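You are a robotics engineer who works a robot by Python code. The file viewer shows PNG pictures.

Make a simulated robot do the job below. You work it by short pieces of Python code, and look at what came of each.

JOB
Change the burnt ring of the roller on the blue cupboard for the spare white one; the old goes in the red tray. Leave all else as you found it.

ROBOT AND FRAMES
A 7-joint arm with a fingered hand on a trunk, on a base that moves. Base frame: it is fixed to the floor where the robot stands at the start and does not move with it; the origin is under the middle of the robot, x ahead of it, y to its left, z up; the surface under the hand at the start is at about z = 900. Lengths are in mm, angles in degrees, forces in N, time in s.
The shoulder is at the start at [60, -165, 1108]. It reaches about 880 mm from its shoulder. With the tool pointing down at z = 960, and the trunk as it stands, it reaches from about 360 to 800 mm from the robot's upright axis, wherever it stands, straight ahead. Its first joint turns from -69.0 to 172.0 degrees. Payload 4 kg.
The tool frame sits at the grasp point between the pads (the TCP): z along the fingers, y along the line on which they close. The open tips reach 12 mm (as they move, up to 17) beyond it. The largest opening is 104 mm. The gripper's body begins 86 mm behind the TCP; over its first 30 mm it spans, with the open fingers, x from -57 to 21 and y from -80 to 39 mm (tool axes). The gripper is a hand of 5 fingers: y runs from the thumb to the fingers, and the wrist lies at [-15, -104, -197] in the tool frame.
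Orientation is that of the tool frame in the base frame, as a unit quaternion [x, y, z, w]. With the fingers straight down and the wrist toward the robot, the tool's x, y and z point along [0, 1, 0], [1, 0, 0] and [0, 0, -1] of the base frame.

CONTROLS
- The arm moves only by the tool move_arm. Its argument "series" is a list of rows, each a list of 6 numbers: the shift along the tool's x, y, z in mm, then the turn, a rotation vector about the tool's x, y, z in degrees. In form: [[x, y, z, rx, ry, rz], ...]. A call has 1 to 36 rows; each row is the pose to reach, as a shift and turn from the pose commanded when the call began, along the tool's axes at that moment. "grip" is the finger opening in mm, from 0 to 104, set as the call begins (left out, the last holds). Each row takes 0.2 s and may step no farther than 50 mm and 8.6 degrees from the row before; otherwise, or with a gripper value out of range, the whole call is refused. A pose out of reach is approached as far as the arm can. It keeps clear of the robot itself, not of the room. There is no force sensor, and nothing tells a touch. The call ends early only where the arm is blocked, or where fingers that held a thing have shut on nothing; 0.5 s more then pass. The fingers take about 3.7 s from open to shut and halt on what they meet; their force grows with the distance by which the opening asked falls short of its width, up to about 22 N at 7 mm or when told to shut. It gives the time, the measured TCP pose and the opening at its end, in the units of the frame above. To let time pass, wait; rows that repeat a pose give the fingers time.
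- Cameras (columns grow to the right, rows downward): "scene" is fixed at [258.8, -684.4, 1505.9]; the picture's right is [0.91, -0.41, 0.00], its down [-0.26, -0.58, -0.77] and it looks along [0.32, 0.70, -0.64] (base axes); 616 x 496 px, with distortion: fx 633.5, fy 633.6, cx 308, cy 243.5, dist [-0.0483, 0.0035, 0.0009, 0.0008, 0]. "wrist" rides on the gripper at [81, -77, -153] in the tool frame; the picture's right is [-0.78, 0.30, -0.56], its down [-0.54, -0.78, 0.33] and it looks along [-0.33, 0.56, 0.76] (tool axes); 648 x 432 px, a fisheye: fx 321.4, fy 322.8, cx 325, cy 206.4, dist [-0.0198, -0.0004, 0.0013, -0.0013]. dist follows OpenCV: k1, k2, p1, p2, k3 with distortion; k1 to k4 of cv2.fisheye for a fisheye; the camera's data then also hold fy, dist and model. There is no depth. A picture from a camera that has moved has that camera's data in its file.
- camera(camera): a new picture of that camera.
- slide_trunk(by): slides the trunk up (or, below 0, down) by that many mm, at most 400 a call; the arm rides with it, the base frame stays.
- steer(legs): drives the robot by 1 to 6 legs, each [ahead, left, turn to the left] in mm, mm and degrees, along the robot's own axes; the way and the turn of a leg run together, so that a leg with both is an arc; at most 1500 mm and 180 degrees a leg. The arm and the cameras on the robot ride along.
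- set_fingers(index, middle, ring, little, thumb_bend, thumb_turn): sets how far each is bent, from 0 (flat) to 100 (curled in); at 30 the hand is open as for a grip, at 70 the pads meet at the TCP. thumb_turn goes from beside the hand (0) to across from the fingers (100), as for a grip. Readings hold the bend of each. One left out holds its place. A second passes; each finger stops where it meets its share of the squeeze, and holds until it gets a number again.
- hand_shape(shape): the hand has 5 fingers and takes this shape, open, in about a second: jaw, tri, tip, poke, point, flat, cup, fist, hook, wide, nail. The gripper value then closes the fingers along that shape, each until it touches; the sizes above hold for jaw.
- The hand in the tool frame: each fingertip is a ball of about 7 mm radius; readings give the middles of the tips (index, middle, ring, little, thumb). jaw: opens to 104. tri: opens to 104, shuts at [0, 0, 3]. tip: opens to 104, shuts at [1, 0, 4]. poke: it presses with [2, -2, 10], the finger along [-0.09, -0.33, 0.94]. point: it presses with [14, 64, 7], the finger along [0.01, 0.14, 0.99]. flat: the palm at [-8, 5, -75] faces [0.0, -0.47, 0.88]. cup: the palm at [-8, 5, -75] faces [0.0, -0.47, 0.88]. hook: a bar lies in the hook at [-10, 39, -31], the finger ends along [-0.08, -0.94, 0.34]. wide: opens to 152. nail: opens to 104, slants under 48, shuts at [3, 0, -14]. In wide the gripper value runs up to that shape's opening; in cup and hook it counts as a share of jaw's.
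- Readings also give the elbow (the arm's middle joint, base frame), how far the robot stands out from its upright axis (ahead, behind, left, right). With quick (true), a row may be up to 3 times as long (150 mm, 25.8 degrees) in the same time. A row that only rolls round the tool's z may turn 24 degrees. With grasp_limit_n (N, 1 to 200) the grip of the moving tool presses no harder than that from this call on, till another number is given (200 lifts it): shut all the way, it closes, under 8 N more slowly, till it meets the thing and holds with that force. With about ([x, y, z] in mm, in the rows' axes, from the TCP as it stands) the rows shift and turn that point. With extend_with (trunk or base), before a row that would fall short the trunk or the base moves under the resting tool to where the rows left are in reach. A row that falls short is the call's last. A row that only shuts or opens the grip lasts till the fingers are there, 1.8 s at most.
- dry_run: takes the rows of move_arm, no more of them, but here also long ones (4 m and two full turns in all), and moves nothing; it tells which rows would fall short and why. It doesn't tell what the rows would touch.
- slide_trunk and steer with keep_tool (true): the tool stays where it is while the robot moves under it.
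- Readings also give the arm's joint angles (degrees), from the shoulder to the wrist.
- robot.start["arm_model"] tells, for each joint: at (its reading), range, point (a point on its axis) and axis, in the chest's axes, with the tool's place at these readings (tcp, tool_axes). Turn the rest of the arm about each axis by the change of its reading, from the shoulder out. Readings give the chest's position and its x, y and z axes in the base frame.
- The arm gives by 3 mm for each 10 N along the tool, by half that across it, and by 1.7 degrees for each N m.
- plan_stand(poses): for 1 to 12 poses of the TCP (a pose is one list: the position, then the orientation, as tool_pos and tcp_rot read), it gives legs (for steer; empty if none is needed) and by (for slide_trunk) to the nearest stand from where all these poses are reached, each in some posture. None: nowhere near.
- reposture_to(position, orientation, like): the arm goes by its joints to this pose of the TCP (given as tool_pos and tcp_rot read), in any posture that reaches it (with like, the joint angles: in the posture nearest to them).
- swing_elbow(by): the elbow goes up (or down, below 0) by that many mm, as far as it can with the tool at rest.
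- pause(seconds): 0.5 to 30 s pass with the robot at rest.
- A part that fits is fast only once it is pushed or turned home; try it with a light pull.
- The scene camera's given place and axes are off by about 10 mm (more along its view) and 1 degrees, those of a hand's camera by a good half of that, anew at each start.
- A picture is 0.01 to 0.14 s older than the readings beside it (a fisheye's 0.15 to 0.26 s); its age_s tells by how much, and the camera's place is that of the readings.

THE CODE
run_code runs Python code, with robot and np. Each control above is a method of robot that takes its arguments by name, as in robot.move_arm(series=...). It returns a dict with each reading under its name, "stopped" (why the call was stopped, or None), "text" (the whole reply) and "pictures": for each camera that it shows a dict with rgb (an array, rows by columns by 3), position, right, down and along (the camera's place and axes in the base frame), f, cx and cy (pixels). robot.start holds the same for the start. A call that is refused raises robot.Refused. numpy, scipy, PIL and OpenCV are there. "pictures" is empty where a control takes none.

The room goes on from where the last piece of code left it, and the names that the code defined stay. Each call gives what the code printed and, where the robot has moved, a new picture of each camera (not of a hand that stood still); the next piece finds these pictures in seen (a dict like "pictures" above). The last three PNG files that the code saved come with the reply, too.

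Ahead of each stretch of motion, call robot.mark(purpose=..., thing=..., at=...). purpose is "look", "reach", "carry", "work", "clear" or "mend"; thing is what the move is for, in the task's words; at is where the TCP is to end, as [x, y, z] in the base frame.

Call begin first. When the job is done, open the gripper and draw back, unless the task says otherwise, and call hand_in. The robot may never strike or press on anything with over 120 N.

Request:
begin()

```text
The code runs in /workdir/runs/start0.
clock: 0.0
tool_pos: [505.2, -128.6, 1081.0]
tcp_rot: [0.708, 0.706, -0.001, 0.0]
finger_gap: 103.8
shape: jaw
bend: [30.0, 30.0, 30.0, 30.0, 30.0, 97.0]
fingertips: [[6.0, 58.2, 3.2], [-10.2, 59.0, 3.9], [-28.3, 58.6, 0.5], [-42.6, 56.5, -19.1], [0.1, -59.1, 2.3]]
joint angles: [83.6, 43.3, -48.5, 116.7, 65.4, -109.9, 57.6]
elbow: [320.9, -388.5, 1090.3]
trunk travel left (down, up): [-603.0, 307.0]
robot x, y, heading: [-3.4, 1.1, 0.2]
stands out: [582.0, 240.0, 240.0, 468.0]
chest position: [3.0, -3.6, 1107.5]
chest axes: [[1.0, 0.0, -0.0025], [0.0, 1.0, 0.0026], [0.0025, -0.0026, 1.0]]
at 0 s; pictures: scene, wrist
```

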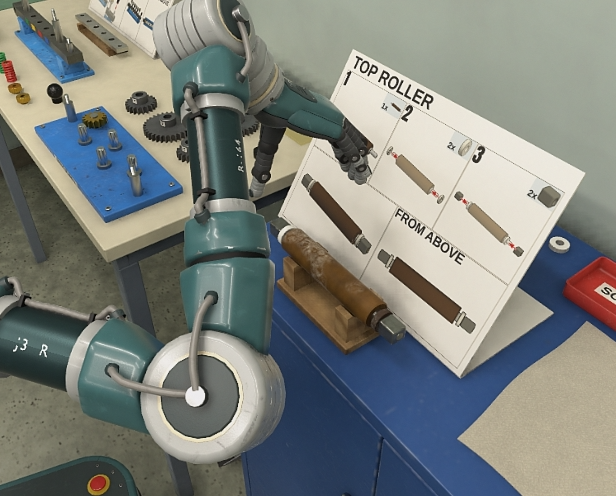

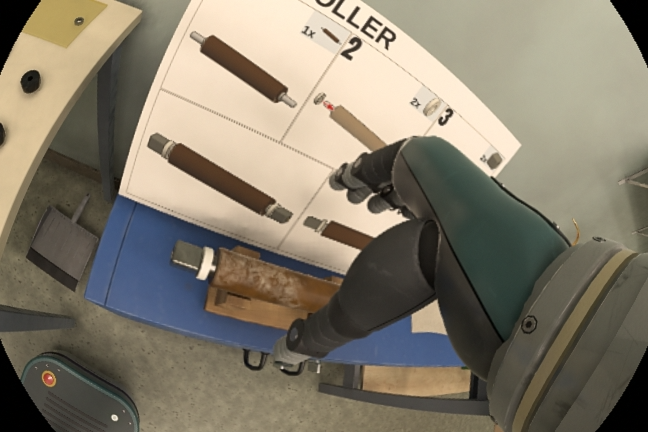

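```python
from PIL import Image
import cv2
print(robot.start.keys())
print(robot.start['arm_model'])
P=robot.start['pictures']
for k,v in P.items():
    print(k,{a:b for a,b in v.items() if a!='rgb'})
def crop(p,box,s,name):
    im=Image.fromarray(p['rgb'] if isinstance(p,dict) else p).crop(box)
    im=im.resize((int(im.width*s),int(im.height*s)),Image.LANCZOS); im.save(name)
crop(P['scene'],(260,30,616,400),3,'a.png')
crop(P['scene'],(260,200,430,370),6,'b.png')
crop(P['wrist'],(120,0,420,340),3.3,'c.png')
```

```text
dict_keys(['stopped', 'text', 'clock', 'tool_pos', 'tcp_rot', 'finger_gap', 'shape', 'bend', 'fingertips', 'joint angles', 'elbow', 'trunk travel left (down, up)', 'robot x, y, heading', 'stands out', 'chest position', 'chest axes', 'pictures', 'arm_model'])
{'at': [83.59, 43.29, -48.48, 116.7, 65.43, -109.93, 57.64], 'range': [[-66.0, 170.0], [-23.0, 147.0], [-147.0, 147.0], [2.0, 144.0], [-164.0, 164.0], [-115.0, 115.0], [-172.0, 172.0]], 'point': [[57.2, -92.2, 0.3], [57.2, -162.2, 0.5], [131.0, -232.1, -7.5], [314.9, -384.4, -13.9], [353.0, -310.2, 48.7], [395.6, -136.9, 173.2], [428.8, -137.1, 129.4]], 'axis': [[0.0, -1.0, 0.0026], [-0.1092, -0.0026, -0.994], [0.7235, -0.6859, -0.0777], [-0.3701, -0.4805, 0.7951], [0.1954, 0.7964, 0.5723], [0.6721, -0.5337, 0.5133], [0.6049, -0.0042, -0.7963]], 'slides': [False, False, False, False, False, False, False], 'tcp': [500.8, -122.9, -23.7], 'tool_axes': [[0.0011, 1.0, -0.0044], [1.0, -0.0011, 0.0038], [0.0038, -0.0044, -1.0]]}
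scene {'position': array([ 258.8, -684.4, 1505.9]), 'right': array([ 0.9115, -0.4113,  0.    ]), 'down': array([-0.2633, -0.5834, -0.7683]), 'along': array([ 0.316 ,  0.7003, -0.6401]), 'f': 633.5, 'cx': 308.0, 'cy': 243.5, 'fy': 633.6, 'dist': array([-0.0483,  0.0035,  0.0009,  0.0008,  0.    ]), 'model': 'radial', 'age_s': 0.088}
wrist {'position': array([ 429.2,  -46. , 1232.7]), 'right': array([ 0.2956, -0.7771,  0.5557]), 'down': array([-0.7776, -0.5336, -0.3326]), 'along': array([ 0.555 , -0.3339, -0.762 ]), 'f': 321.4, 'cx': 325.0, 'cy': 206.4, 'fy': 322.8, 'dist': array([-0.0198, -0.0004,  0.0013, -0.0013]), 'model': 'fisheye', 'age_s': 0.191}
at 0 s; pictures: a.png, b.png, c.png
```

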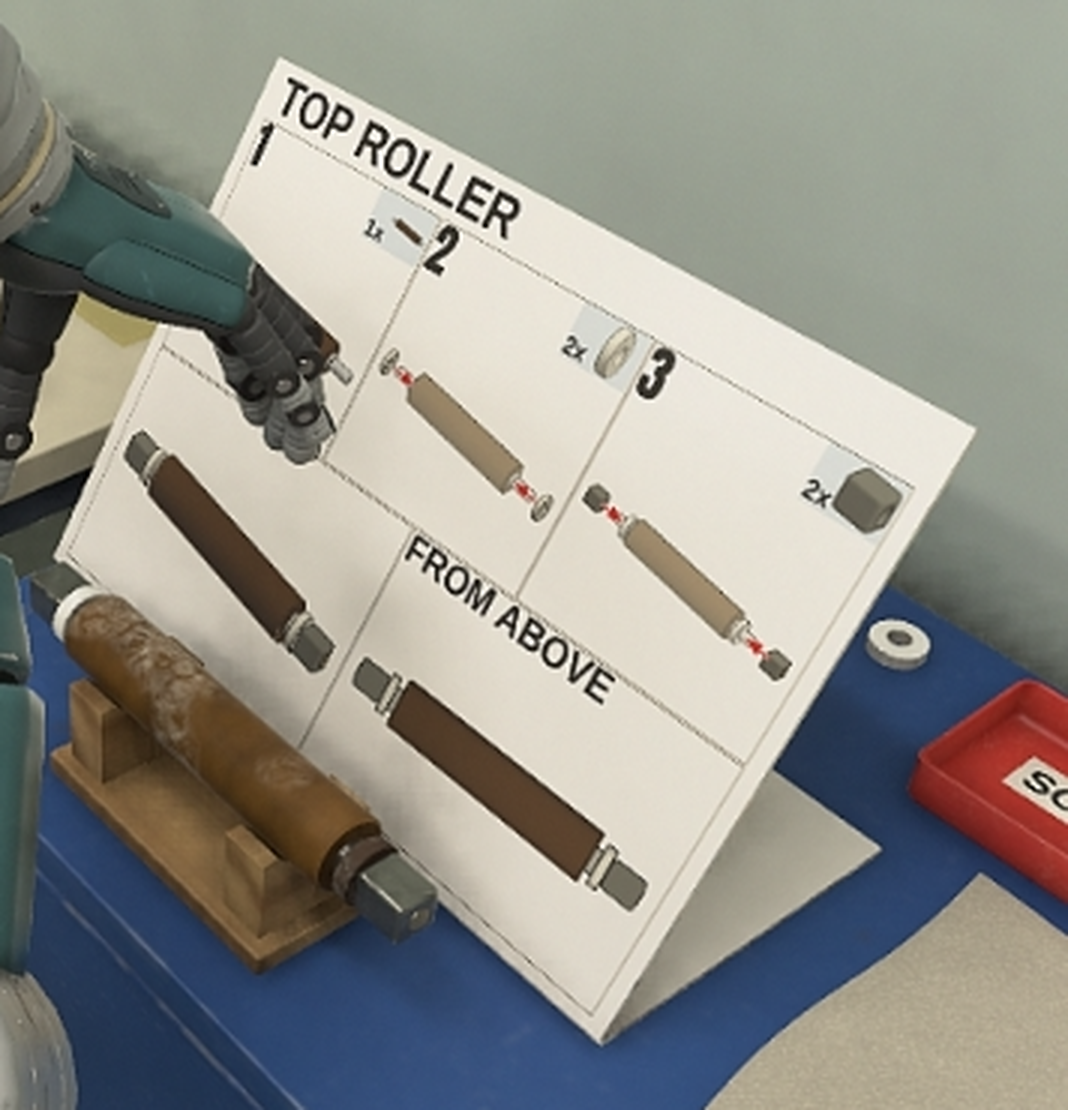

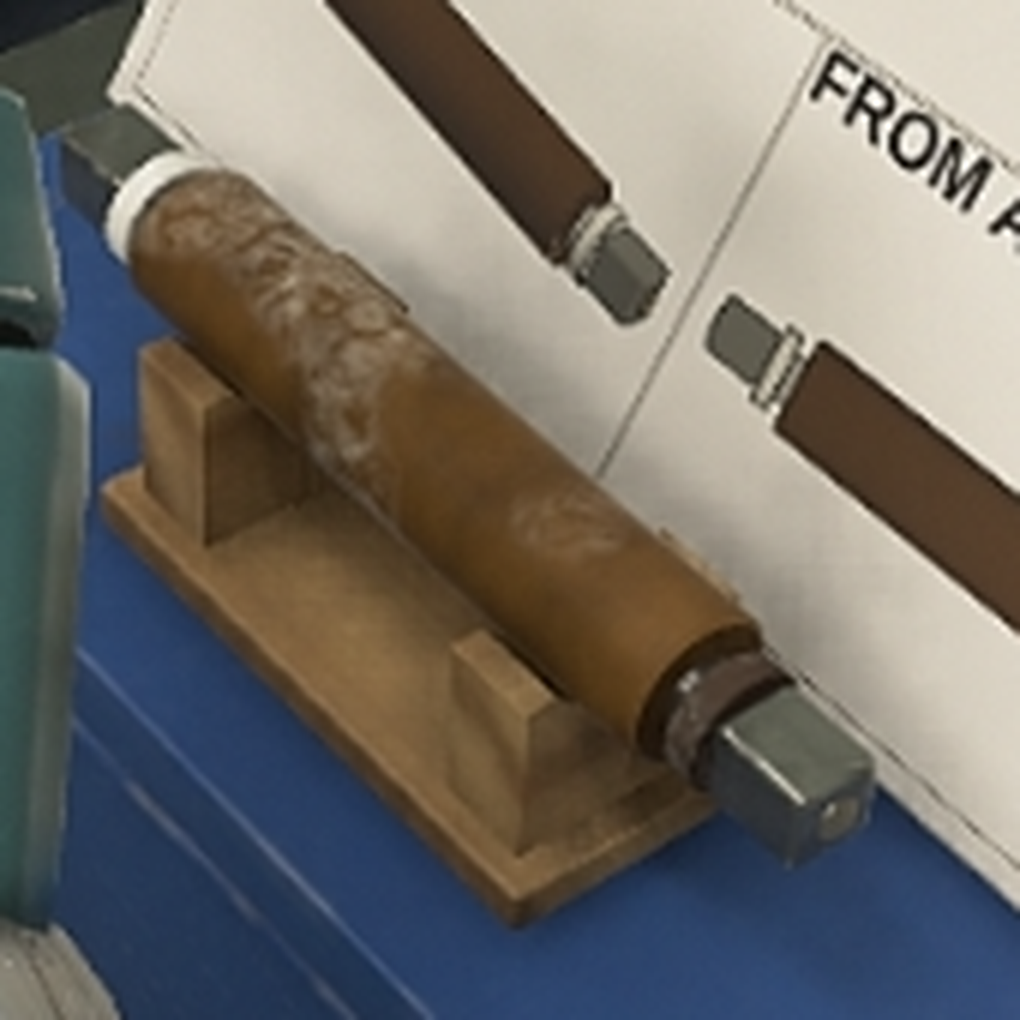

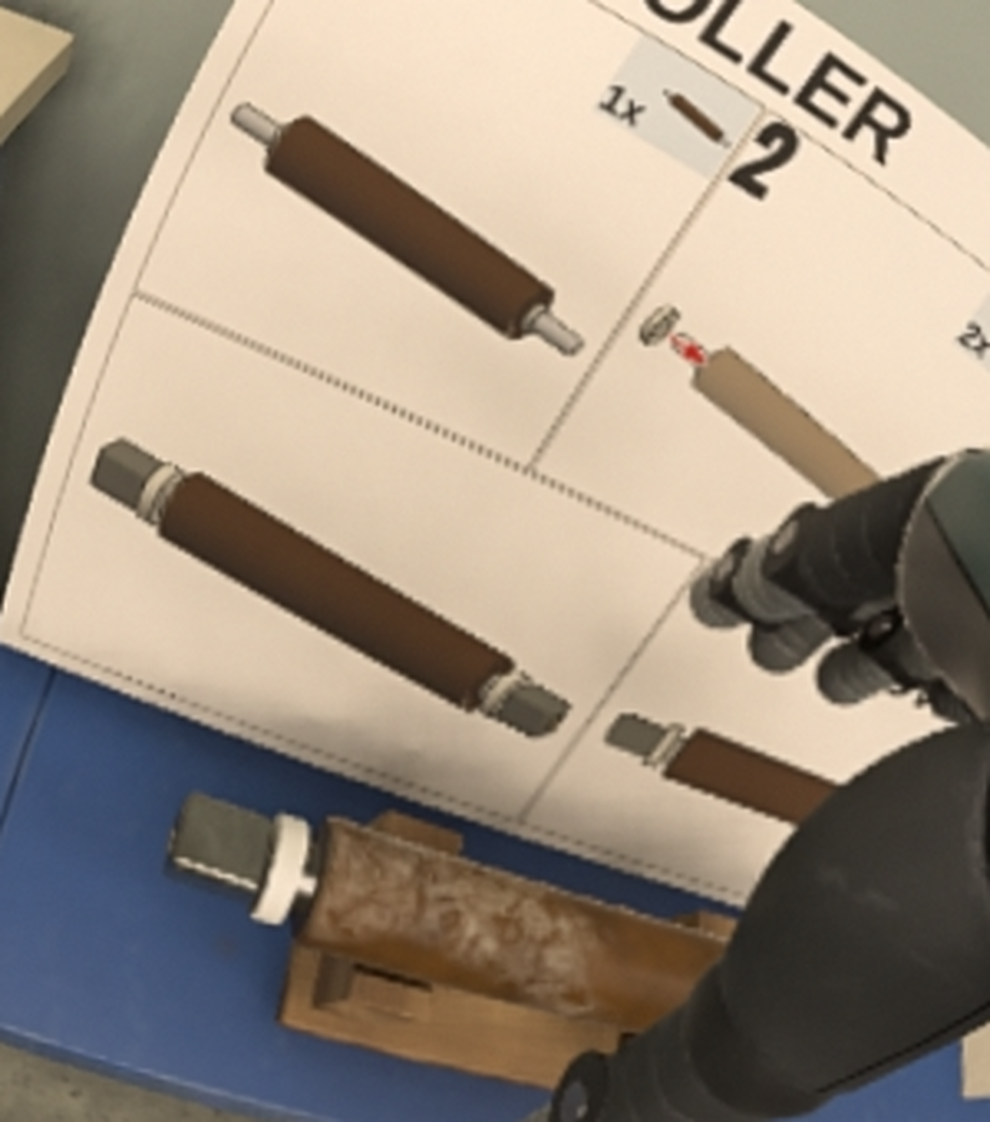

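```python
from scipy.spatial.transform import Rotation as Rot
np.set_printoptions(precision=1,suppress=True,linewidth=150)
def KK(p): return np.array([[p['f'],0,p['cx']],[0,p['fy'],p['cy']],[0,0,1.]])
def RR(p): return np.array([p['right'],p['down'],p['along']]).T
def ray(p,uv):
    a=np.array([[uv]],float)
    if p['model']=='fisheye': n=cv2.fisheye.undistortPoints(a,KK(p),np.array(p['dist'],float))
    else: n=cv2.undistortPoints(a,KK(p),np.array(p['dist'],float))
    d=RR(p)@np.array([*n[0,0],1]); return np.array(p['position'],float),d/np.linalg.norm(d)
def proj(p,X):
    X=np.atleast_2d(np.array(X,float)); c=(X-p['position'])@RR(p)
    if p['model']=='fisheye': u,_=cv2.fisheye.projectPoints(c[None],np.zeros(3),np.zeros(3),KK(p),np.array(p['dist'],float))
    else: u,_=cv2.projectPoints(c,np.zeros(3),np.zeros(3),KK(p),np.array(p['dist'],float))
    return u.reshape(-1,2)
def onz(p,uv,z):
    o,d=ray(p,uv); return o+d*(z-o[2])/d[2]
def tri(obs):
    A=np.zeros((3,3));b=np.zeros(3);rs=[ray(p,uv) for p,uv in obs]
    for o,d in rs:
        M=np.eye(3)-np.outer(d,d);A+=M;b+=M@o
    X=np.linalg.solve(A,b)
    return X,[round(float(np.linalg.norm(np.cross(X-o,d))),1) for o,d in rs]
S0=P['scene'];W0=P['wrist']
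def zoom(p,box,s,name,step=10,pts=None):
    from PIL import ImageDraw
    im=Image.fromarray(p['rgb']).crop(box)
    im=im.resize((int(im.width*s),int(im.height*s)),Image.BICUBIC)
    d=ImageDraw.Draw(im)
    for u in range((box[0]//step+1)*step,box[2],step):
        x=(u+.5-box[0])*s; d.line([x,0,x,8],fill='yellow'); d.text((x+2,8),str(u),fill='yellow')
    for v in range((box[1]//step+1)*step,box[3],step):
        y=(v+.5-box[1])*s; d.line([0,y,8,y],fill='yellow'); d.text((10,y-5),str(v),fill='yellow')
        for u in range((box[0]//step+1)*step,box[2],step):
            x=(u+.5-box[0])*s; d.point([x,y],fill='yellow')
    if pts is not None:
        for u,v in pts:
            x=(u+.5-box[0])*s;y=(v+.5-box[1])*s; d.ellipse([x-1.5,y-1.5,x+1.5,y+1.5],fill='red')
    im.save(name)
# matches
def s_(x,y): return (260+x/3-.5,30+y/3-.5)
def sb(x,y): return (260+x/6-.5,200+y/6-.5)
def w_(x,y): return (120+x/3.3-.5,y/3.3-.5)
print('board top right',tri([(S0,s_(976,430)),(W0,(521,146))]))
print('board bot left',tri([(S0,s_(54,555)),(W0,(118,193))]))
print('stand corner',tri([(S0,sb(103,490)),(W0,w_(281,1015))]))
print('label2 corner',tri([(S0,s_(436,217)),(W0,w_(764,106))]))
print('shaft tip pic',tri([(S0,s_(348,379)),(W0,w_(578,346))]))
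for n,uv in dict(spare=s_(899,640),boardBR=s_(603,1045),stand_nr=sb(517,925),standfl=sb(103,515),tray=s_(910,795),cloth=s_(982,875),cloth2=(458,437),back=s_(880,850),edge1=(272,320),edge2=(440,492)).items(): print(n,onz(S0,uv,900))
print(onz(S0,sb(838,815),955),onz(S0,sb(838,815),950))
zoom(S0,(500,200,616,340),8,'a.png')
zoom(W0,(280,200,648,432),3,'b.png',20)
```

```text
board top right (array([ 745.1, -303.4, 1139.8]), [5.1, 5.1])
board bot left (array([527.3,  27.3, 929.1]), [2.3, 2.3])
stand corner (array([ 476.2, -101.4,  923.1]), [0.4, 0.4])
label2 corner (array([ 673.6,  -63. , 1121.3]), [6.2, 6.2])
shaft tip pic (array([ 632.9,  -66.5, 1054.8]), [4.8, 4.8])
spare [ 903.5 -175.5  900. ]
boardBR [ 620.9 -324.9  900. ]
stand_nr [ 512.8 -234.7  900. ]
standfl [481.1 -86.1 900. ]
tray [ 831.6 -264.7  900. ]
cloth [ 826.1 -317.1  900. ]
cloth2 [ 571.5 -391.8  900. ]
back [ 795.3 -286.3  900. ]
edge1 [ 450.9 -144.4  900. ]
edge2 [ 517.7 -438.4  900. ]
[ 558.7 -276.6  955. ] [ 561.4 -272.9  950. ]
at 0 s; pictures: a.png, b.png
```

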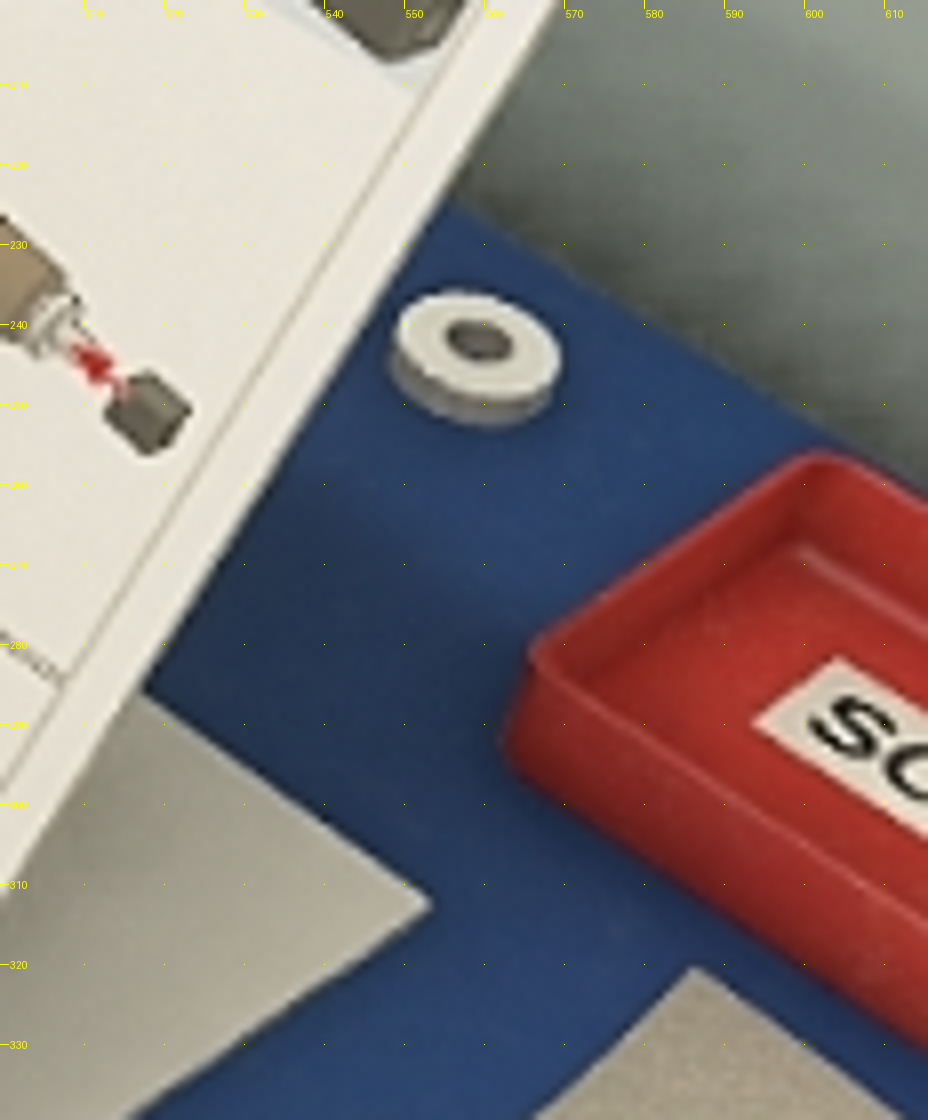

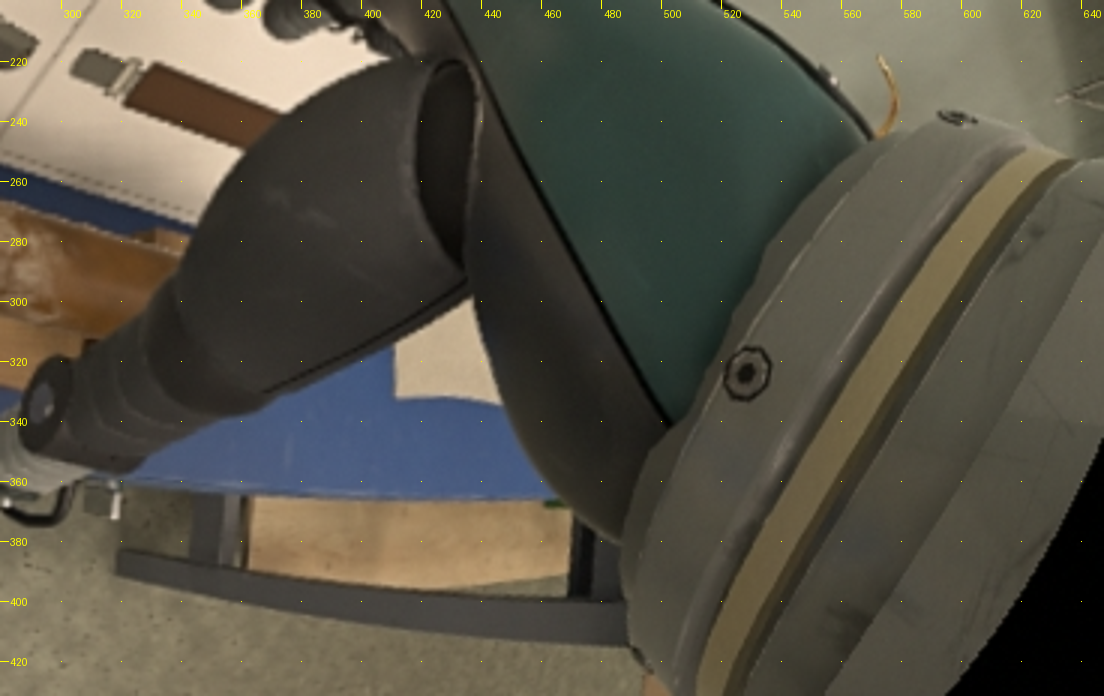

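```python
def ortho(p,z,xr,yr,res,name=None,grid=100):
    xs=np.arange(xr[1],xr[0],-res);ys=np.arange(yr[1],yr[0],-res)
    X,Y=np.meshgrid(xs,ys,indexing='ij');pts=np.c_[X.ravel(),Y.ravel(),np.full(X.size,z)]
    uv=proj(p,pts).astype(np.float32); dep=(pts-p['position'])@p['along']; uv[dep<=1]=-10
    im=cv2.remap(p['rgb'],uv[:,0].reshape(X.shape),uv[:,1].reshape(X.shape),cv2.INTER_CUBIC)
    for x in range(int(np.ceil(xr[0]/grid))*grid,xr[1],grid):
        r=int((xr[1]-x)/res);cv2.putText(im,str(x),(0,r),0,.4,(255,255,0))
        for y in range(int(np.ceil(yr[0]/grid))*grid,yr[1],grid):
            c=int((yr[1]-y)/res);cv2.drawMarker(im,(c,r),(255,255,0),0,5);cv2.putText(im,str(y),(c,12),0,.4,(255,255,0))
    if name: Image.fromarray(im).save(name)
    return im
ortho(S0,905,(350,1050),(-650,250),.9,'a.png')
ortho(W0,905,(200,1050),(-1100,400),1.3,'b.png')
ortho(W0,0,(-500,1500),(-2500,800),3,'c.png',200);
```

```text
at 0 s; pictures: a.png, b.png, c.png
```

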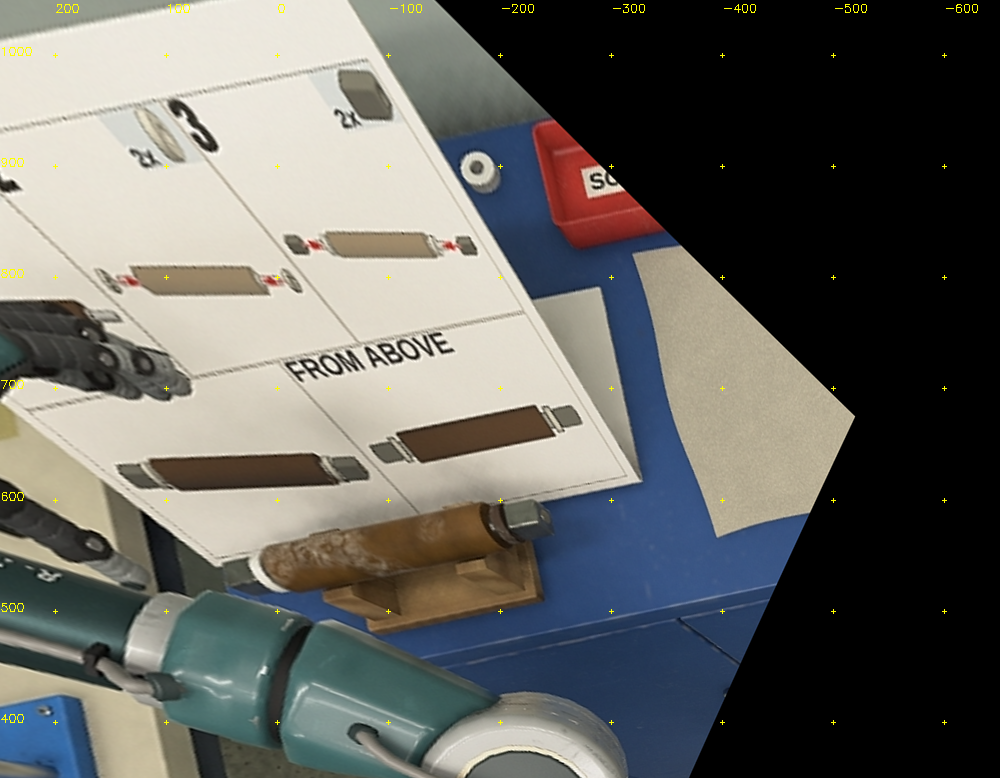

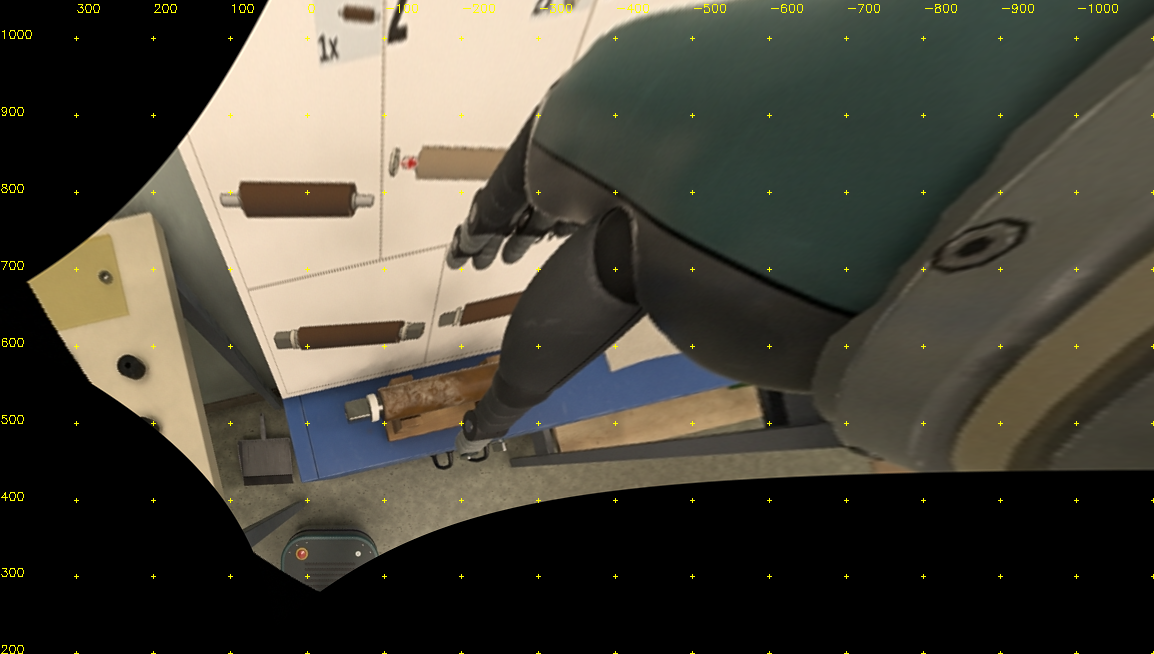

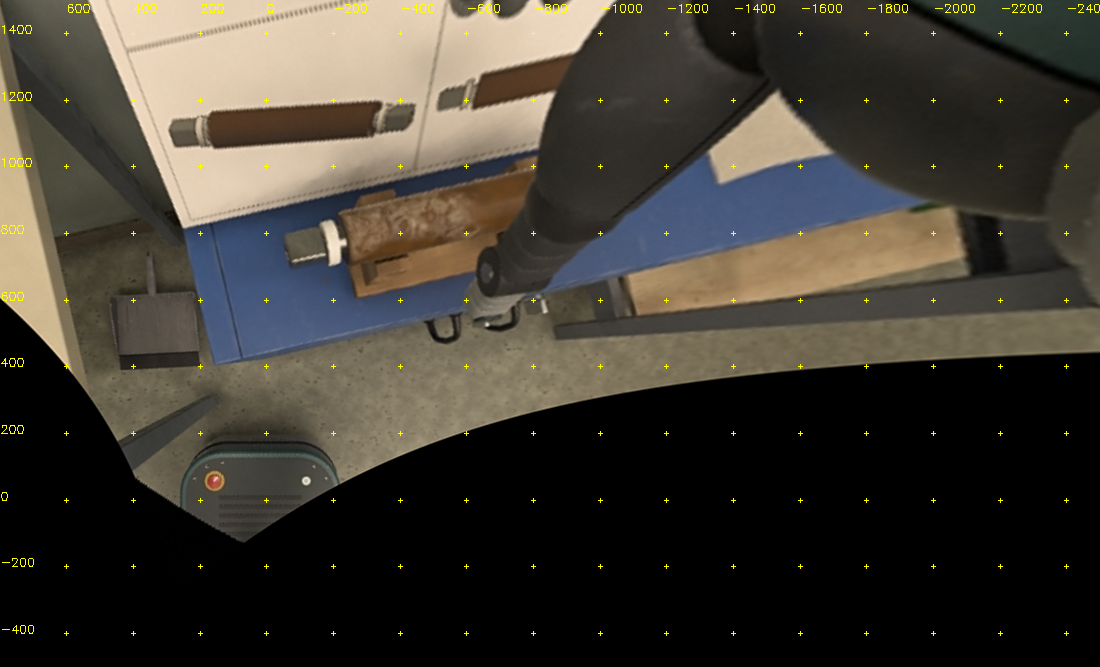

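```python
from scipy.spatial.transform import Slerp
TH=np.radians(12.6)
U=np.array([np.cos(TH),np.sin(TH),0]);V=np.array([-np.sin(TH),np.cos(TH),0]);Z=np.array([0,0,1.])
F=np.array([U,V,Z]).T
def B(u,v,z): return F@np.array([u,v,z],float)
def uvz(X): return F.T@np.array(X,float)
def ori(yaw=0,tilt=0,roll=0):
    # tool z down, y along U; tilt>0 turns tool z toward tool +x (about tool y); roll about V; yaw about Z
    R0=Rot.from_matrix(np.array([V,U,-Z]).T)
    return Rot.from_rotvec(Z*np.radians(yaw))*Rot.from_rotvec(V*np.radians(roll))*R0*Rot.from_rotvec([0,np.radians(tilt),0])
cmd=[np.array(robot.start['tool_pos'],float),Rot.from_quat(robot.start['tcp_rot'])]
LOG=[]
def mkrows(wps,start=None):
    p0,R0=start or cmd; p,R=p0,R0; rows=[]
    for w in wps:
        q,Q=np.array(w[0],float),w[1]; st=w[2] if len(w)>2 else 35; sa=w[3] if len(w)>3 else 7
        n=max(1,int(np.ceil(max(np.linalg.norm(q-p)/st,np.degrees((R.inv()*Q).magnitude())/sa)-1e-6)))
        sl=Slerp([0,1],Rot.concatenate([R,Q]))
        for i in range(1,n+1):
            t=i/n; rows.append([*map(float,R0.inv().apply(p+(q-p)*t-p0)),*map(float,(R0.inv()*sl(t)).as_rotvec(degrees=True))])
        p,R=q,Q
    return rows,(p,R)
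def rep(r):
    global last
    last=r; LOG.append((cmd[0].copy(),cmd[1],r))
    Rm=Rot.from_quat(r['tcp_rot'])
    print('t',r['clock'],'stopped',r['stopped'],'uvz',uvz(r['tool_pos']),'err',uvz(r['tool_pos']-cmd[0]),'rot err',np.round(uvz((Rm*cmd[1].inv()).as_rotvec(degrees=True)),2).tolist(),'gap',r['finger_gap'])
    print(' q',r['joint angles'],'elbow',uvz(r['elbow']),'chest z',r['chest position'][2]); print(' tips',r['fingertips'],r['bend'])
def go(wps,**k):
    rows,end=mkrows(wps); r=robot.move_arm(series=rows,**k); cmd[0],cmd[1]=end; rep(r)
    if r['stopped']: print(r['text'])
    return r
rows,_=mkrows([(B(478,-378,1030),ori()),(B(481,-378,960),ori()),(B(481,-440,960),ori()),(B(470,-490,917),ori())])
print(robot.dry_run(series=rows)['text'])
rows,_=mkrows([(B(478,-420,1030),ori()),(B(481,-358,960),ori(0,55,20)),(B(481,-420,960),ori(0,55,20))])
print(robot.dry_run(series=rows))
```

```text
every row is in reach
fingertips at the last pose, as now bent (base frame): [[621.0, -356.0, 914.0], [626.0, -372.0, 913.0], [630.0, -388.0, 917.0], [631.0, -404.0, 936.0], [509.0, -387.0, 915.0]]
{'stopped': None, 'text': 'every row is in reach\nfingertips at the last pose, as now bent (base frame): [[614.0, -285.0, 944.0], [612.0, -295.0, 930.0], [611.0, -309.0, 919.0], [614.0, -333.0, 918.0], [507.0, -314.0, 980.0]]', 'every row is in reach': '', 'fingertips at the last pose, as now bent (base frame)': [[614.0, -285.0, 944.0], [612.0, -295.0, 930.0], [611.0, -309.0, 919.0], [614.0, -333.0, 918.0], [507.0, -314.0, 980.0]], 'pictures': {}}
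at 0 s; pictures: scene, wrist
```

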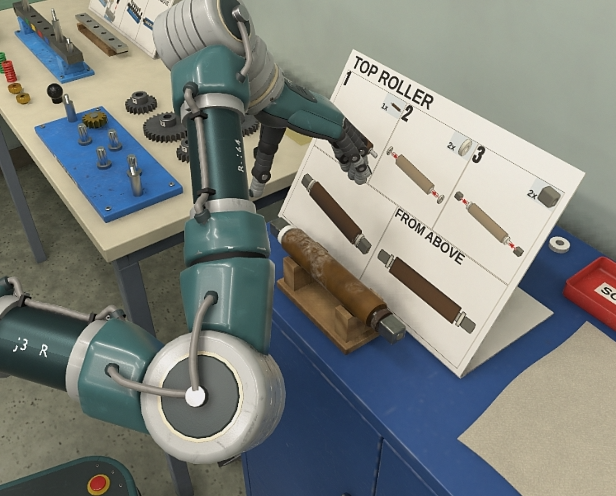

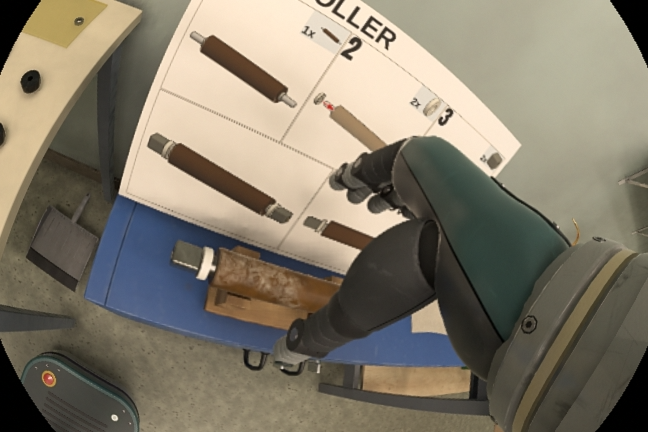

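```python
def avgpic(cam,n=6):
    ps=[robot.camera(camera=cam)['pictures'][cam] for i in range(n)]
    p=dict(ps[-1]); p['rgb']=np.clip(np.mean([q['rgb'].astype(float) for q in ps],0)+.5,0,255).astype(np.uint8)
    p['noise']=float(np.mean(np.std([q['rgb'].astype(float) for q in ps],0)))
    return p
S0=avgpic('scene');W0=avgpic('wrist');print(S0['noise'],W0['noise'],W0['position'])
W0['tp']=np.array(robot.start['tool_pos']);W0['tr']=Rot.from_quat(robot.start['tcp_rot'])
def snap(n=6):
    s=avgpic('scene',n);w=avgpic('wrist',n); r=robot.camera(camera='wrist')
    rr=r if 'tool_pos' in r else last
    for p in (s,w):
        p['tp']=np.array(rr['tool_pos']);p['tr']=Rot.from_quat(rr['tcp_rot']);p['tips']=np.array(rr['fingertips']);p['cmd']=(cmd[0].copy(),cmd[1])
    return s,w
robot.mark(purpose='reach',thing='end block of the roller',at=B(481,-378,960).tolist())
rep(robot.hand_shape(shape='tri'))
go([(B(476,-380,1025),ori(),30)],grip=60)
S1,W1=snap()
zoom(W1,(150,60,450,340),3.6,'a.png',20)
```

```text
0.6632494654814686 5.326635877135418 [ 429.2  -46.  1232.7]
t 0.9 stopped None uvz [ 464.8 -236.  1080.8] err [-0.2 -0.3 -0.2] rot err [0.1, 0.06, -0.0] gap 102.0
 q [83.5, 43.4, -48.4, 116.7, 65.5, -109.9, 57.6] elbow [ 224.6 -446.7 1091.3] chest z 1107.5
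 tips [[8.4, 58.2, 2.7], [-9.2, 59.4, 4.3], [-25.1, -7.3, -51.8], [-36.9, -8.5, -55.1], [0.1, -59.1, 2.3]] [31.0, 30.0, 93.0, 92.0, 30.0, 97.0]
t 3.4 stopped None uvz [ 475.9 -378.3 1025.9] err [-0.1  1.7  0.9] rot err [0.25, 0.05, -0.1] gap 58.8
 q [71.2, 64.0, -45.5, 107.2, 73.7, -84.9, 24.0] elbow [ 110.  -499.5 1068.9] chest z 1110.4
 tips [[8.1, 37.3, 4.5], [-9.0, 37.1, 4.6], [-25.0, -7.8, -55.1], [-36.6, -8.1, -60.6], [0.1, -37.4, 2.5]] [47.0, 47.0, 95.0, 96.0, 48.0, 100.0]
at 3 s; pictures: scene, wrist, a.png
```

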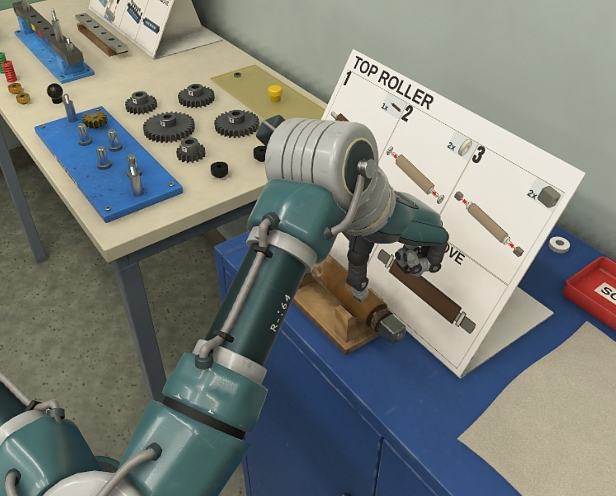

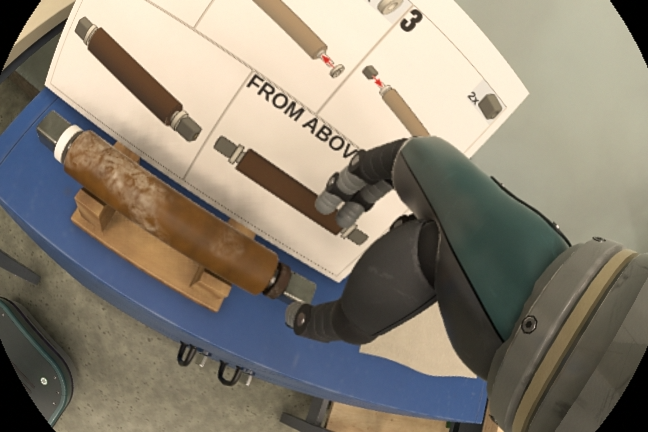

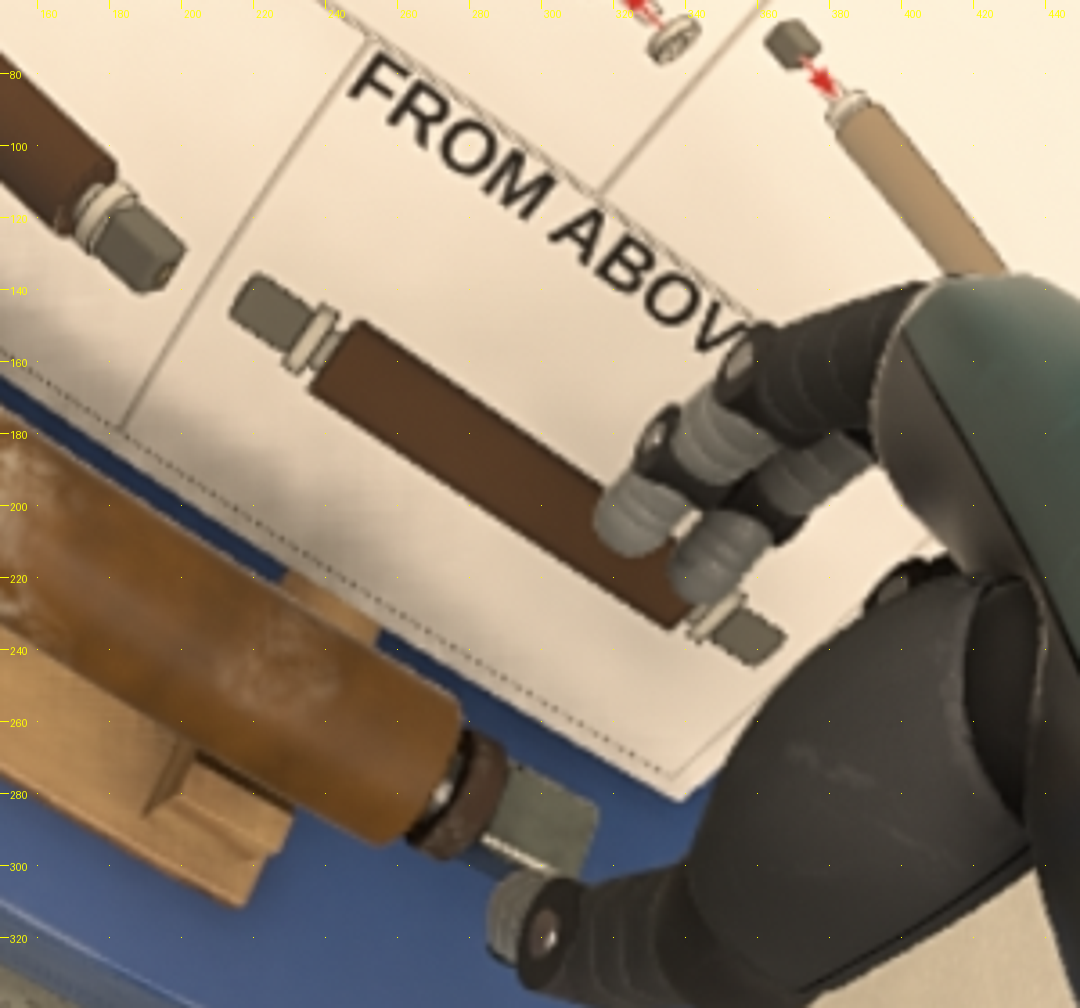

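```python
print(W1['tp'],last['tool_pos'],W1['position'])
for w in (W0,W1): print(w['tr'].inv().apply(w['position']-w['tp']), np.round(w['tr'].inv().apply(RR(w).T),4).tolist())
zoom(W1,(200,230,350,345),7,'a.png',10)
zoom(W1,(25,95,165,240),7,'b.png',10)
zoom(S0,(320,280,420,365),11,'c.png',10)
```

```text
[ 547.  -265.4 1025.9] [547.0, -265.4, 1025.9] [ 453.5 -202.8 1176.5]
[  82.2  -76.4 -151.7] [[-0.777, 0.297, -0.555], [-0.5353, -0.7756, 0.3345], [-0.3312, 0.557, 0.7617]]
[  82.   -77.9 -150.2] [[-0.774, 0.2959, -0.5597], [-0.5366, -0.7757, 0.332], [-0.336, 0.5573, 0.7593]]
at 3 s; pictures: a.png, b.png, c.png
```

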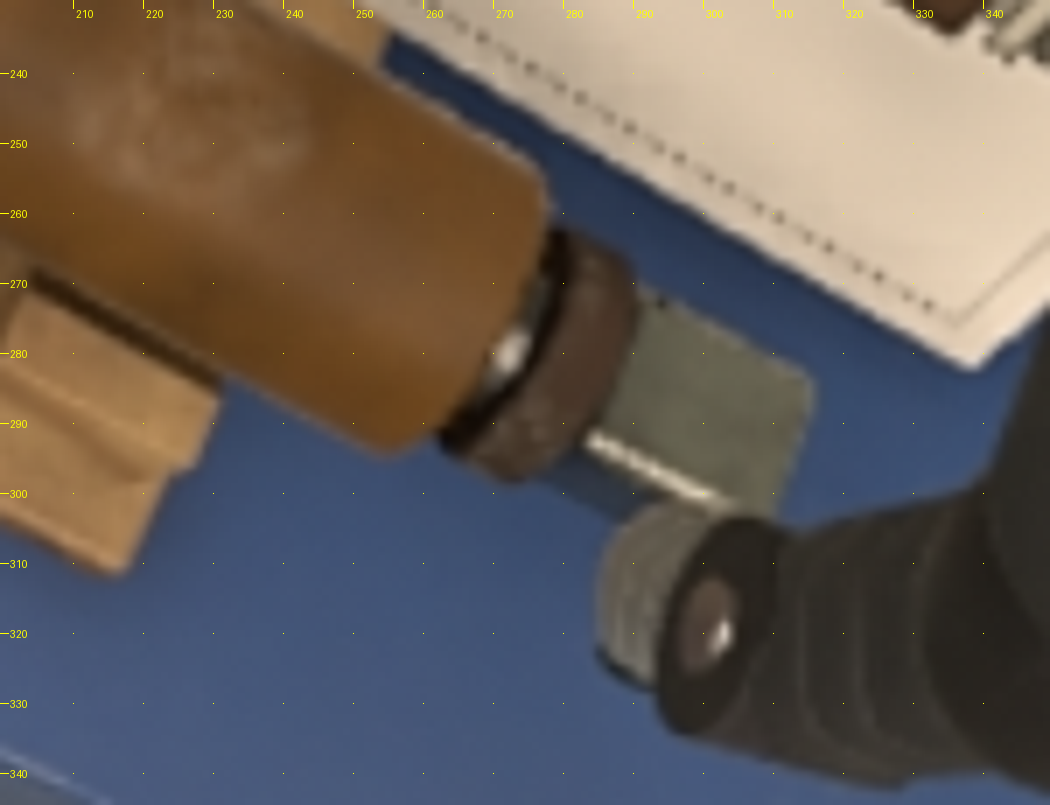

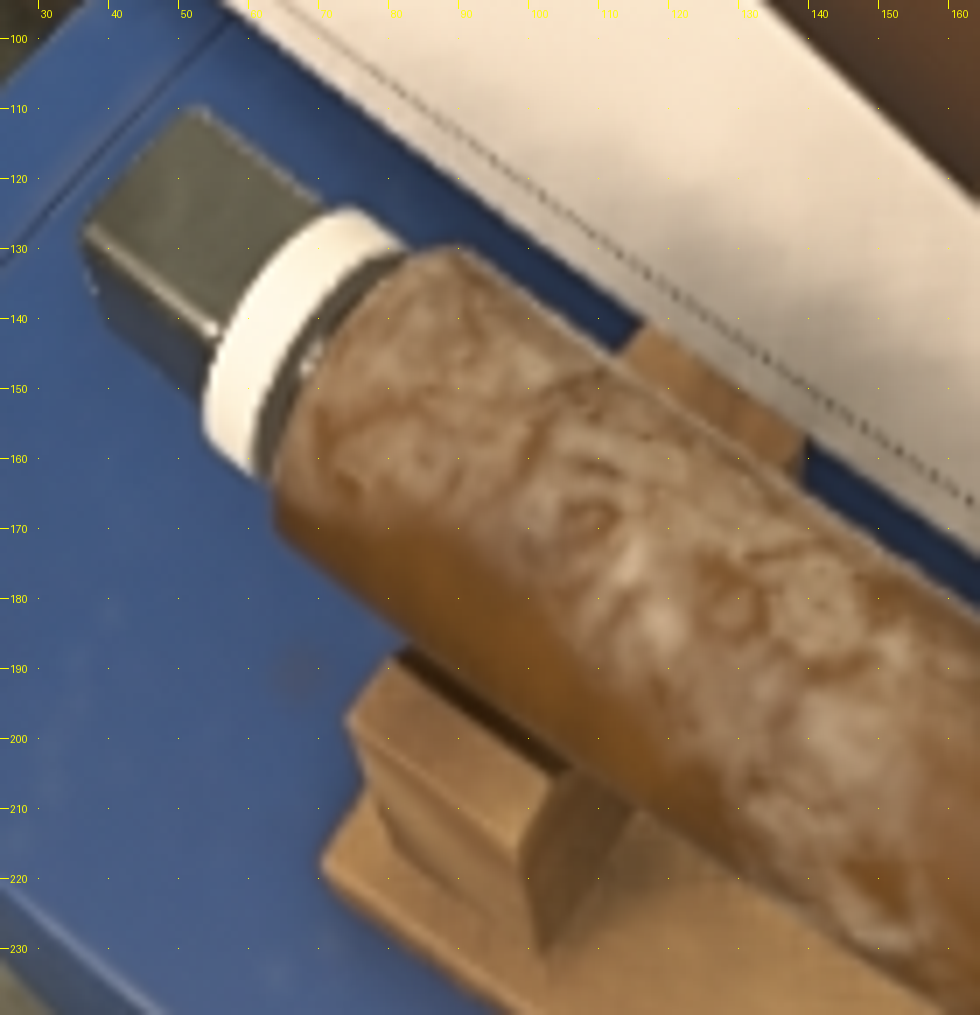

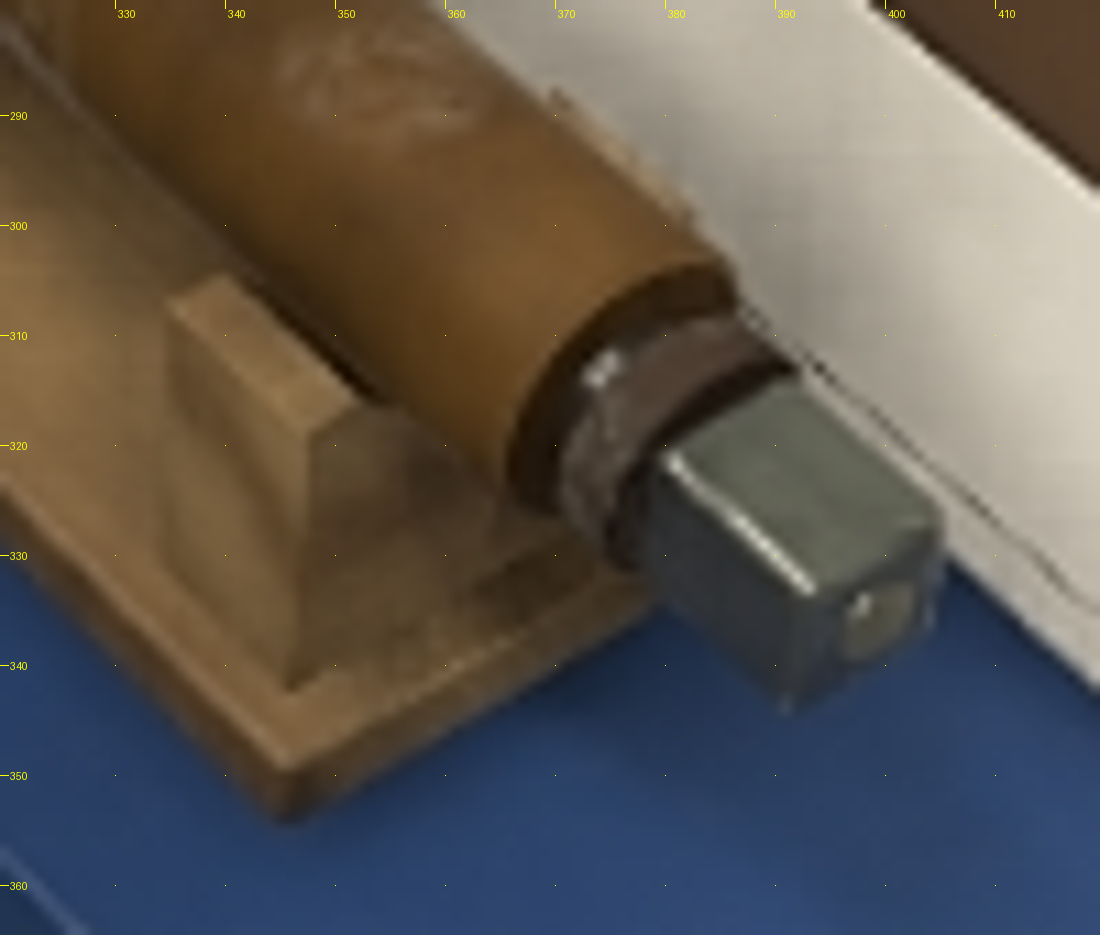

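```python
from scipy.optimize import least_squares
MP0=np.array([81.4,-77.1,-152.3]); MR0=Rot.from_matrix(np.array([[-0.7762,0.297,-0.5565],[-0.5358,-0.7757,0.3332],[-0.333,0.557,0.7608]]).T)
BR=tri([(S0,s_(603,1045)),(W1,(338,282.7))]);BL=tri([(W0,(118,193)),(W1,(45,87)),(S0,s_(54,555))]);TR=tri([(W0,(521,146)),(W1,(529,94)),(S0,s_(976,430))])
print(BR,BL,TR)
def rect(p,O,e1,e2,w,h,res=.5):
    a,b=np.meshgrid(np.arange(0,w,res),np.arange(0,h,res));pts=O+a.reshape(-1,1)*e1+b.reshape(-1,1)*e2
    uv=proj(p,pts).astype(np.float32)
    return cv2.remap(p['rgb'],uv[:,0].reshape(a.shape),uv[:,1].reshape(a.shape),cv2.INTER_CUBIC)
e1=BR[0]-BL[0];e1/=np.linalg.norm(e1);e2=BR[0]-TR[0];e2-=e1*(e1@e2);e2/=np.linalg.norm(e2)
O=BL[0]-e1*15-e2*275
ims=[rect(p,O,e1,e2,400,290) for p in (S0,S1,W0,W1)]
Image.fromarray(np.vstack([np.hstack(ims[:2]),np.hstack(ims[2:])])).save('a.png')
zoom(W1,(290,150,390,240),9,'b.png',10)
zoom(W0,(315,140,415,230),9,'c.png',10)
```

```text
(array([ 611.2, -332.6,  911.7]), [2.3, 2.3]) (array([528.6,  26.1, 920.8]), [3.6, 10.2, 7.8]) (array([ 744.8, -305.1, 1138.2]), [3.2, 4.2, 7.1])
at 3 s; pictures: a.png, b.png, c.png
```

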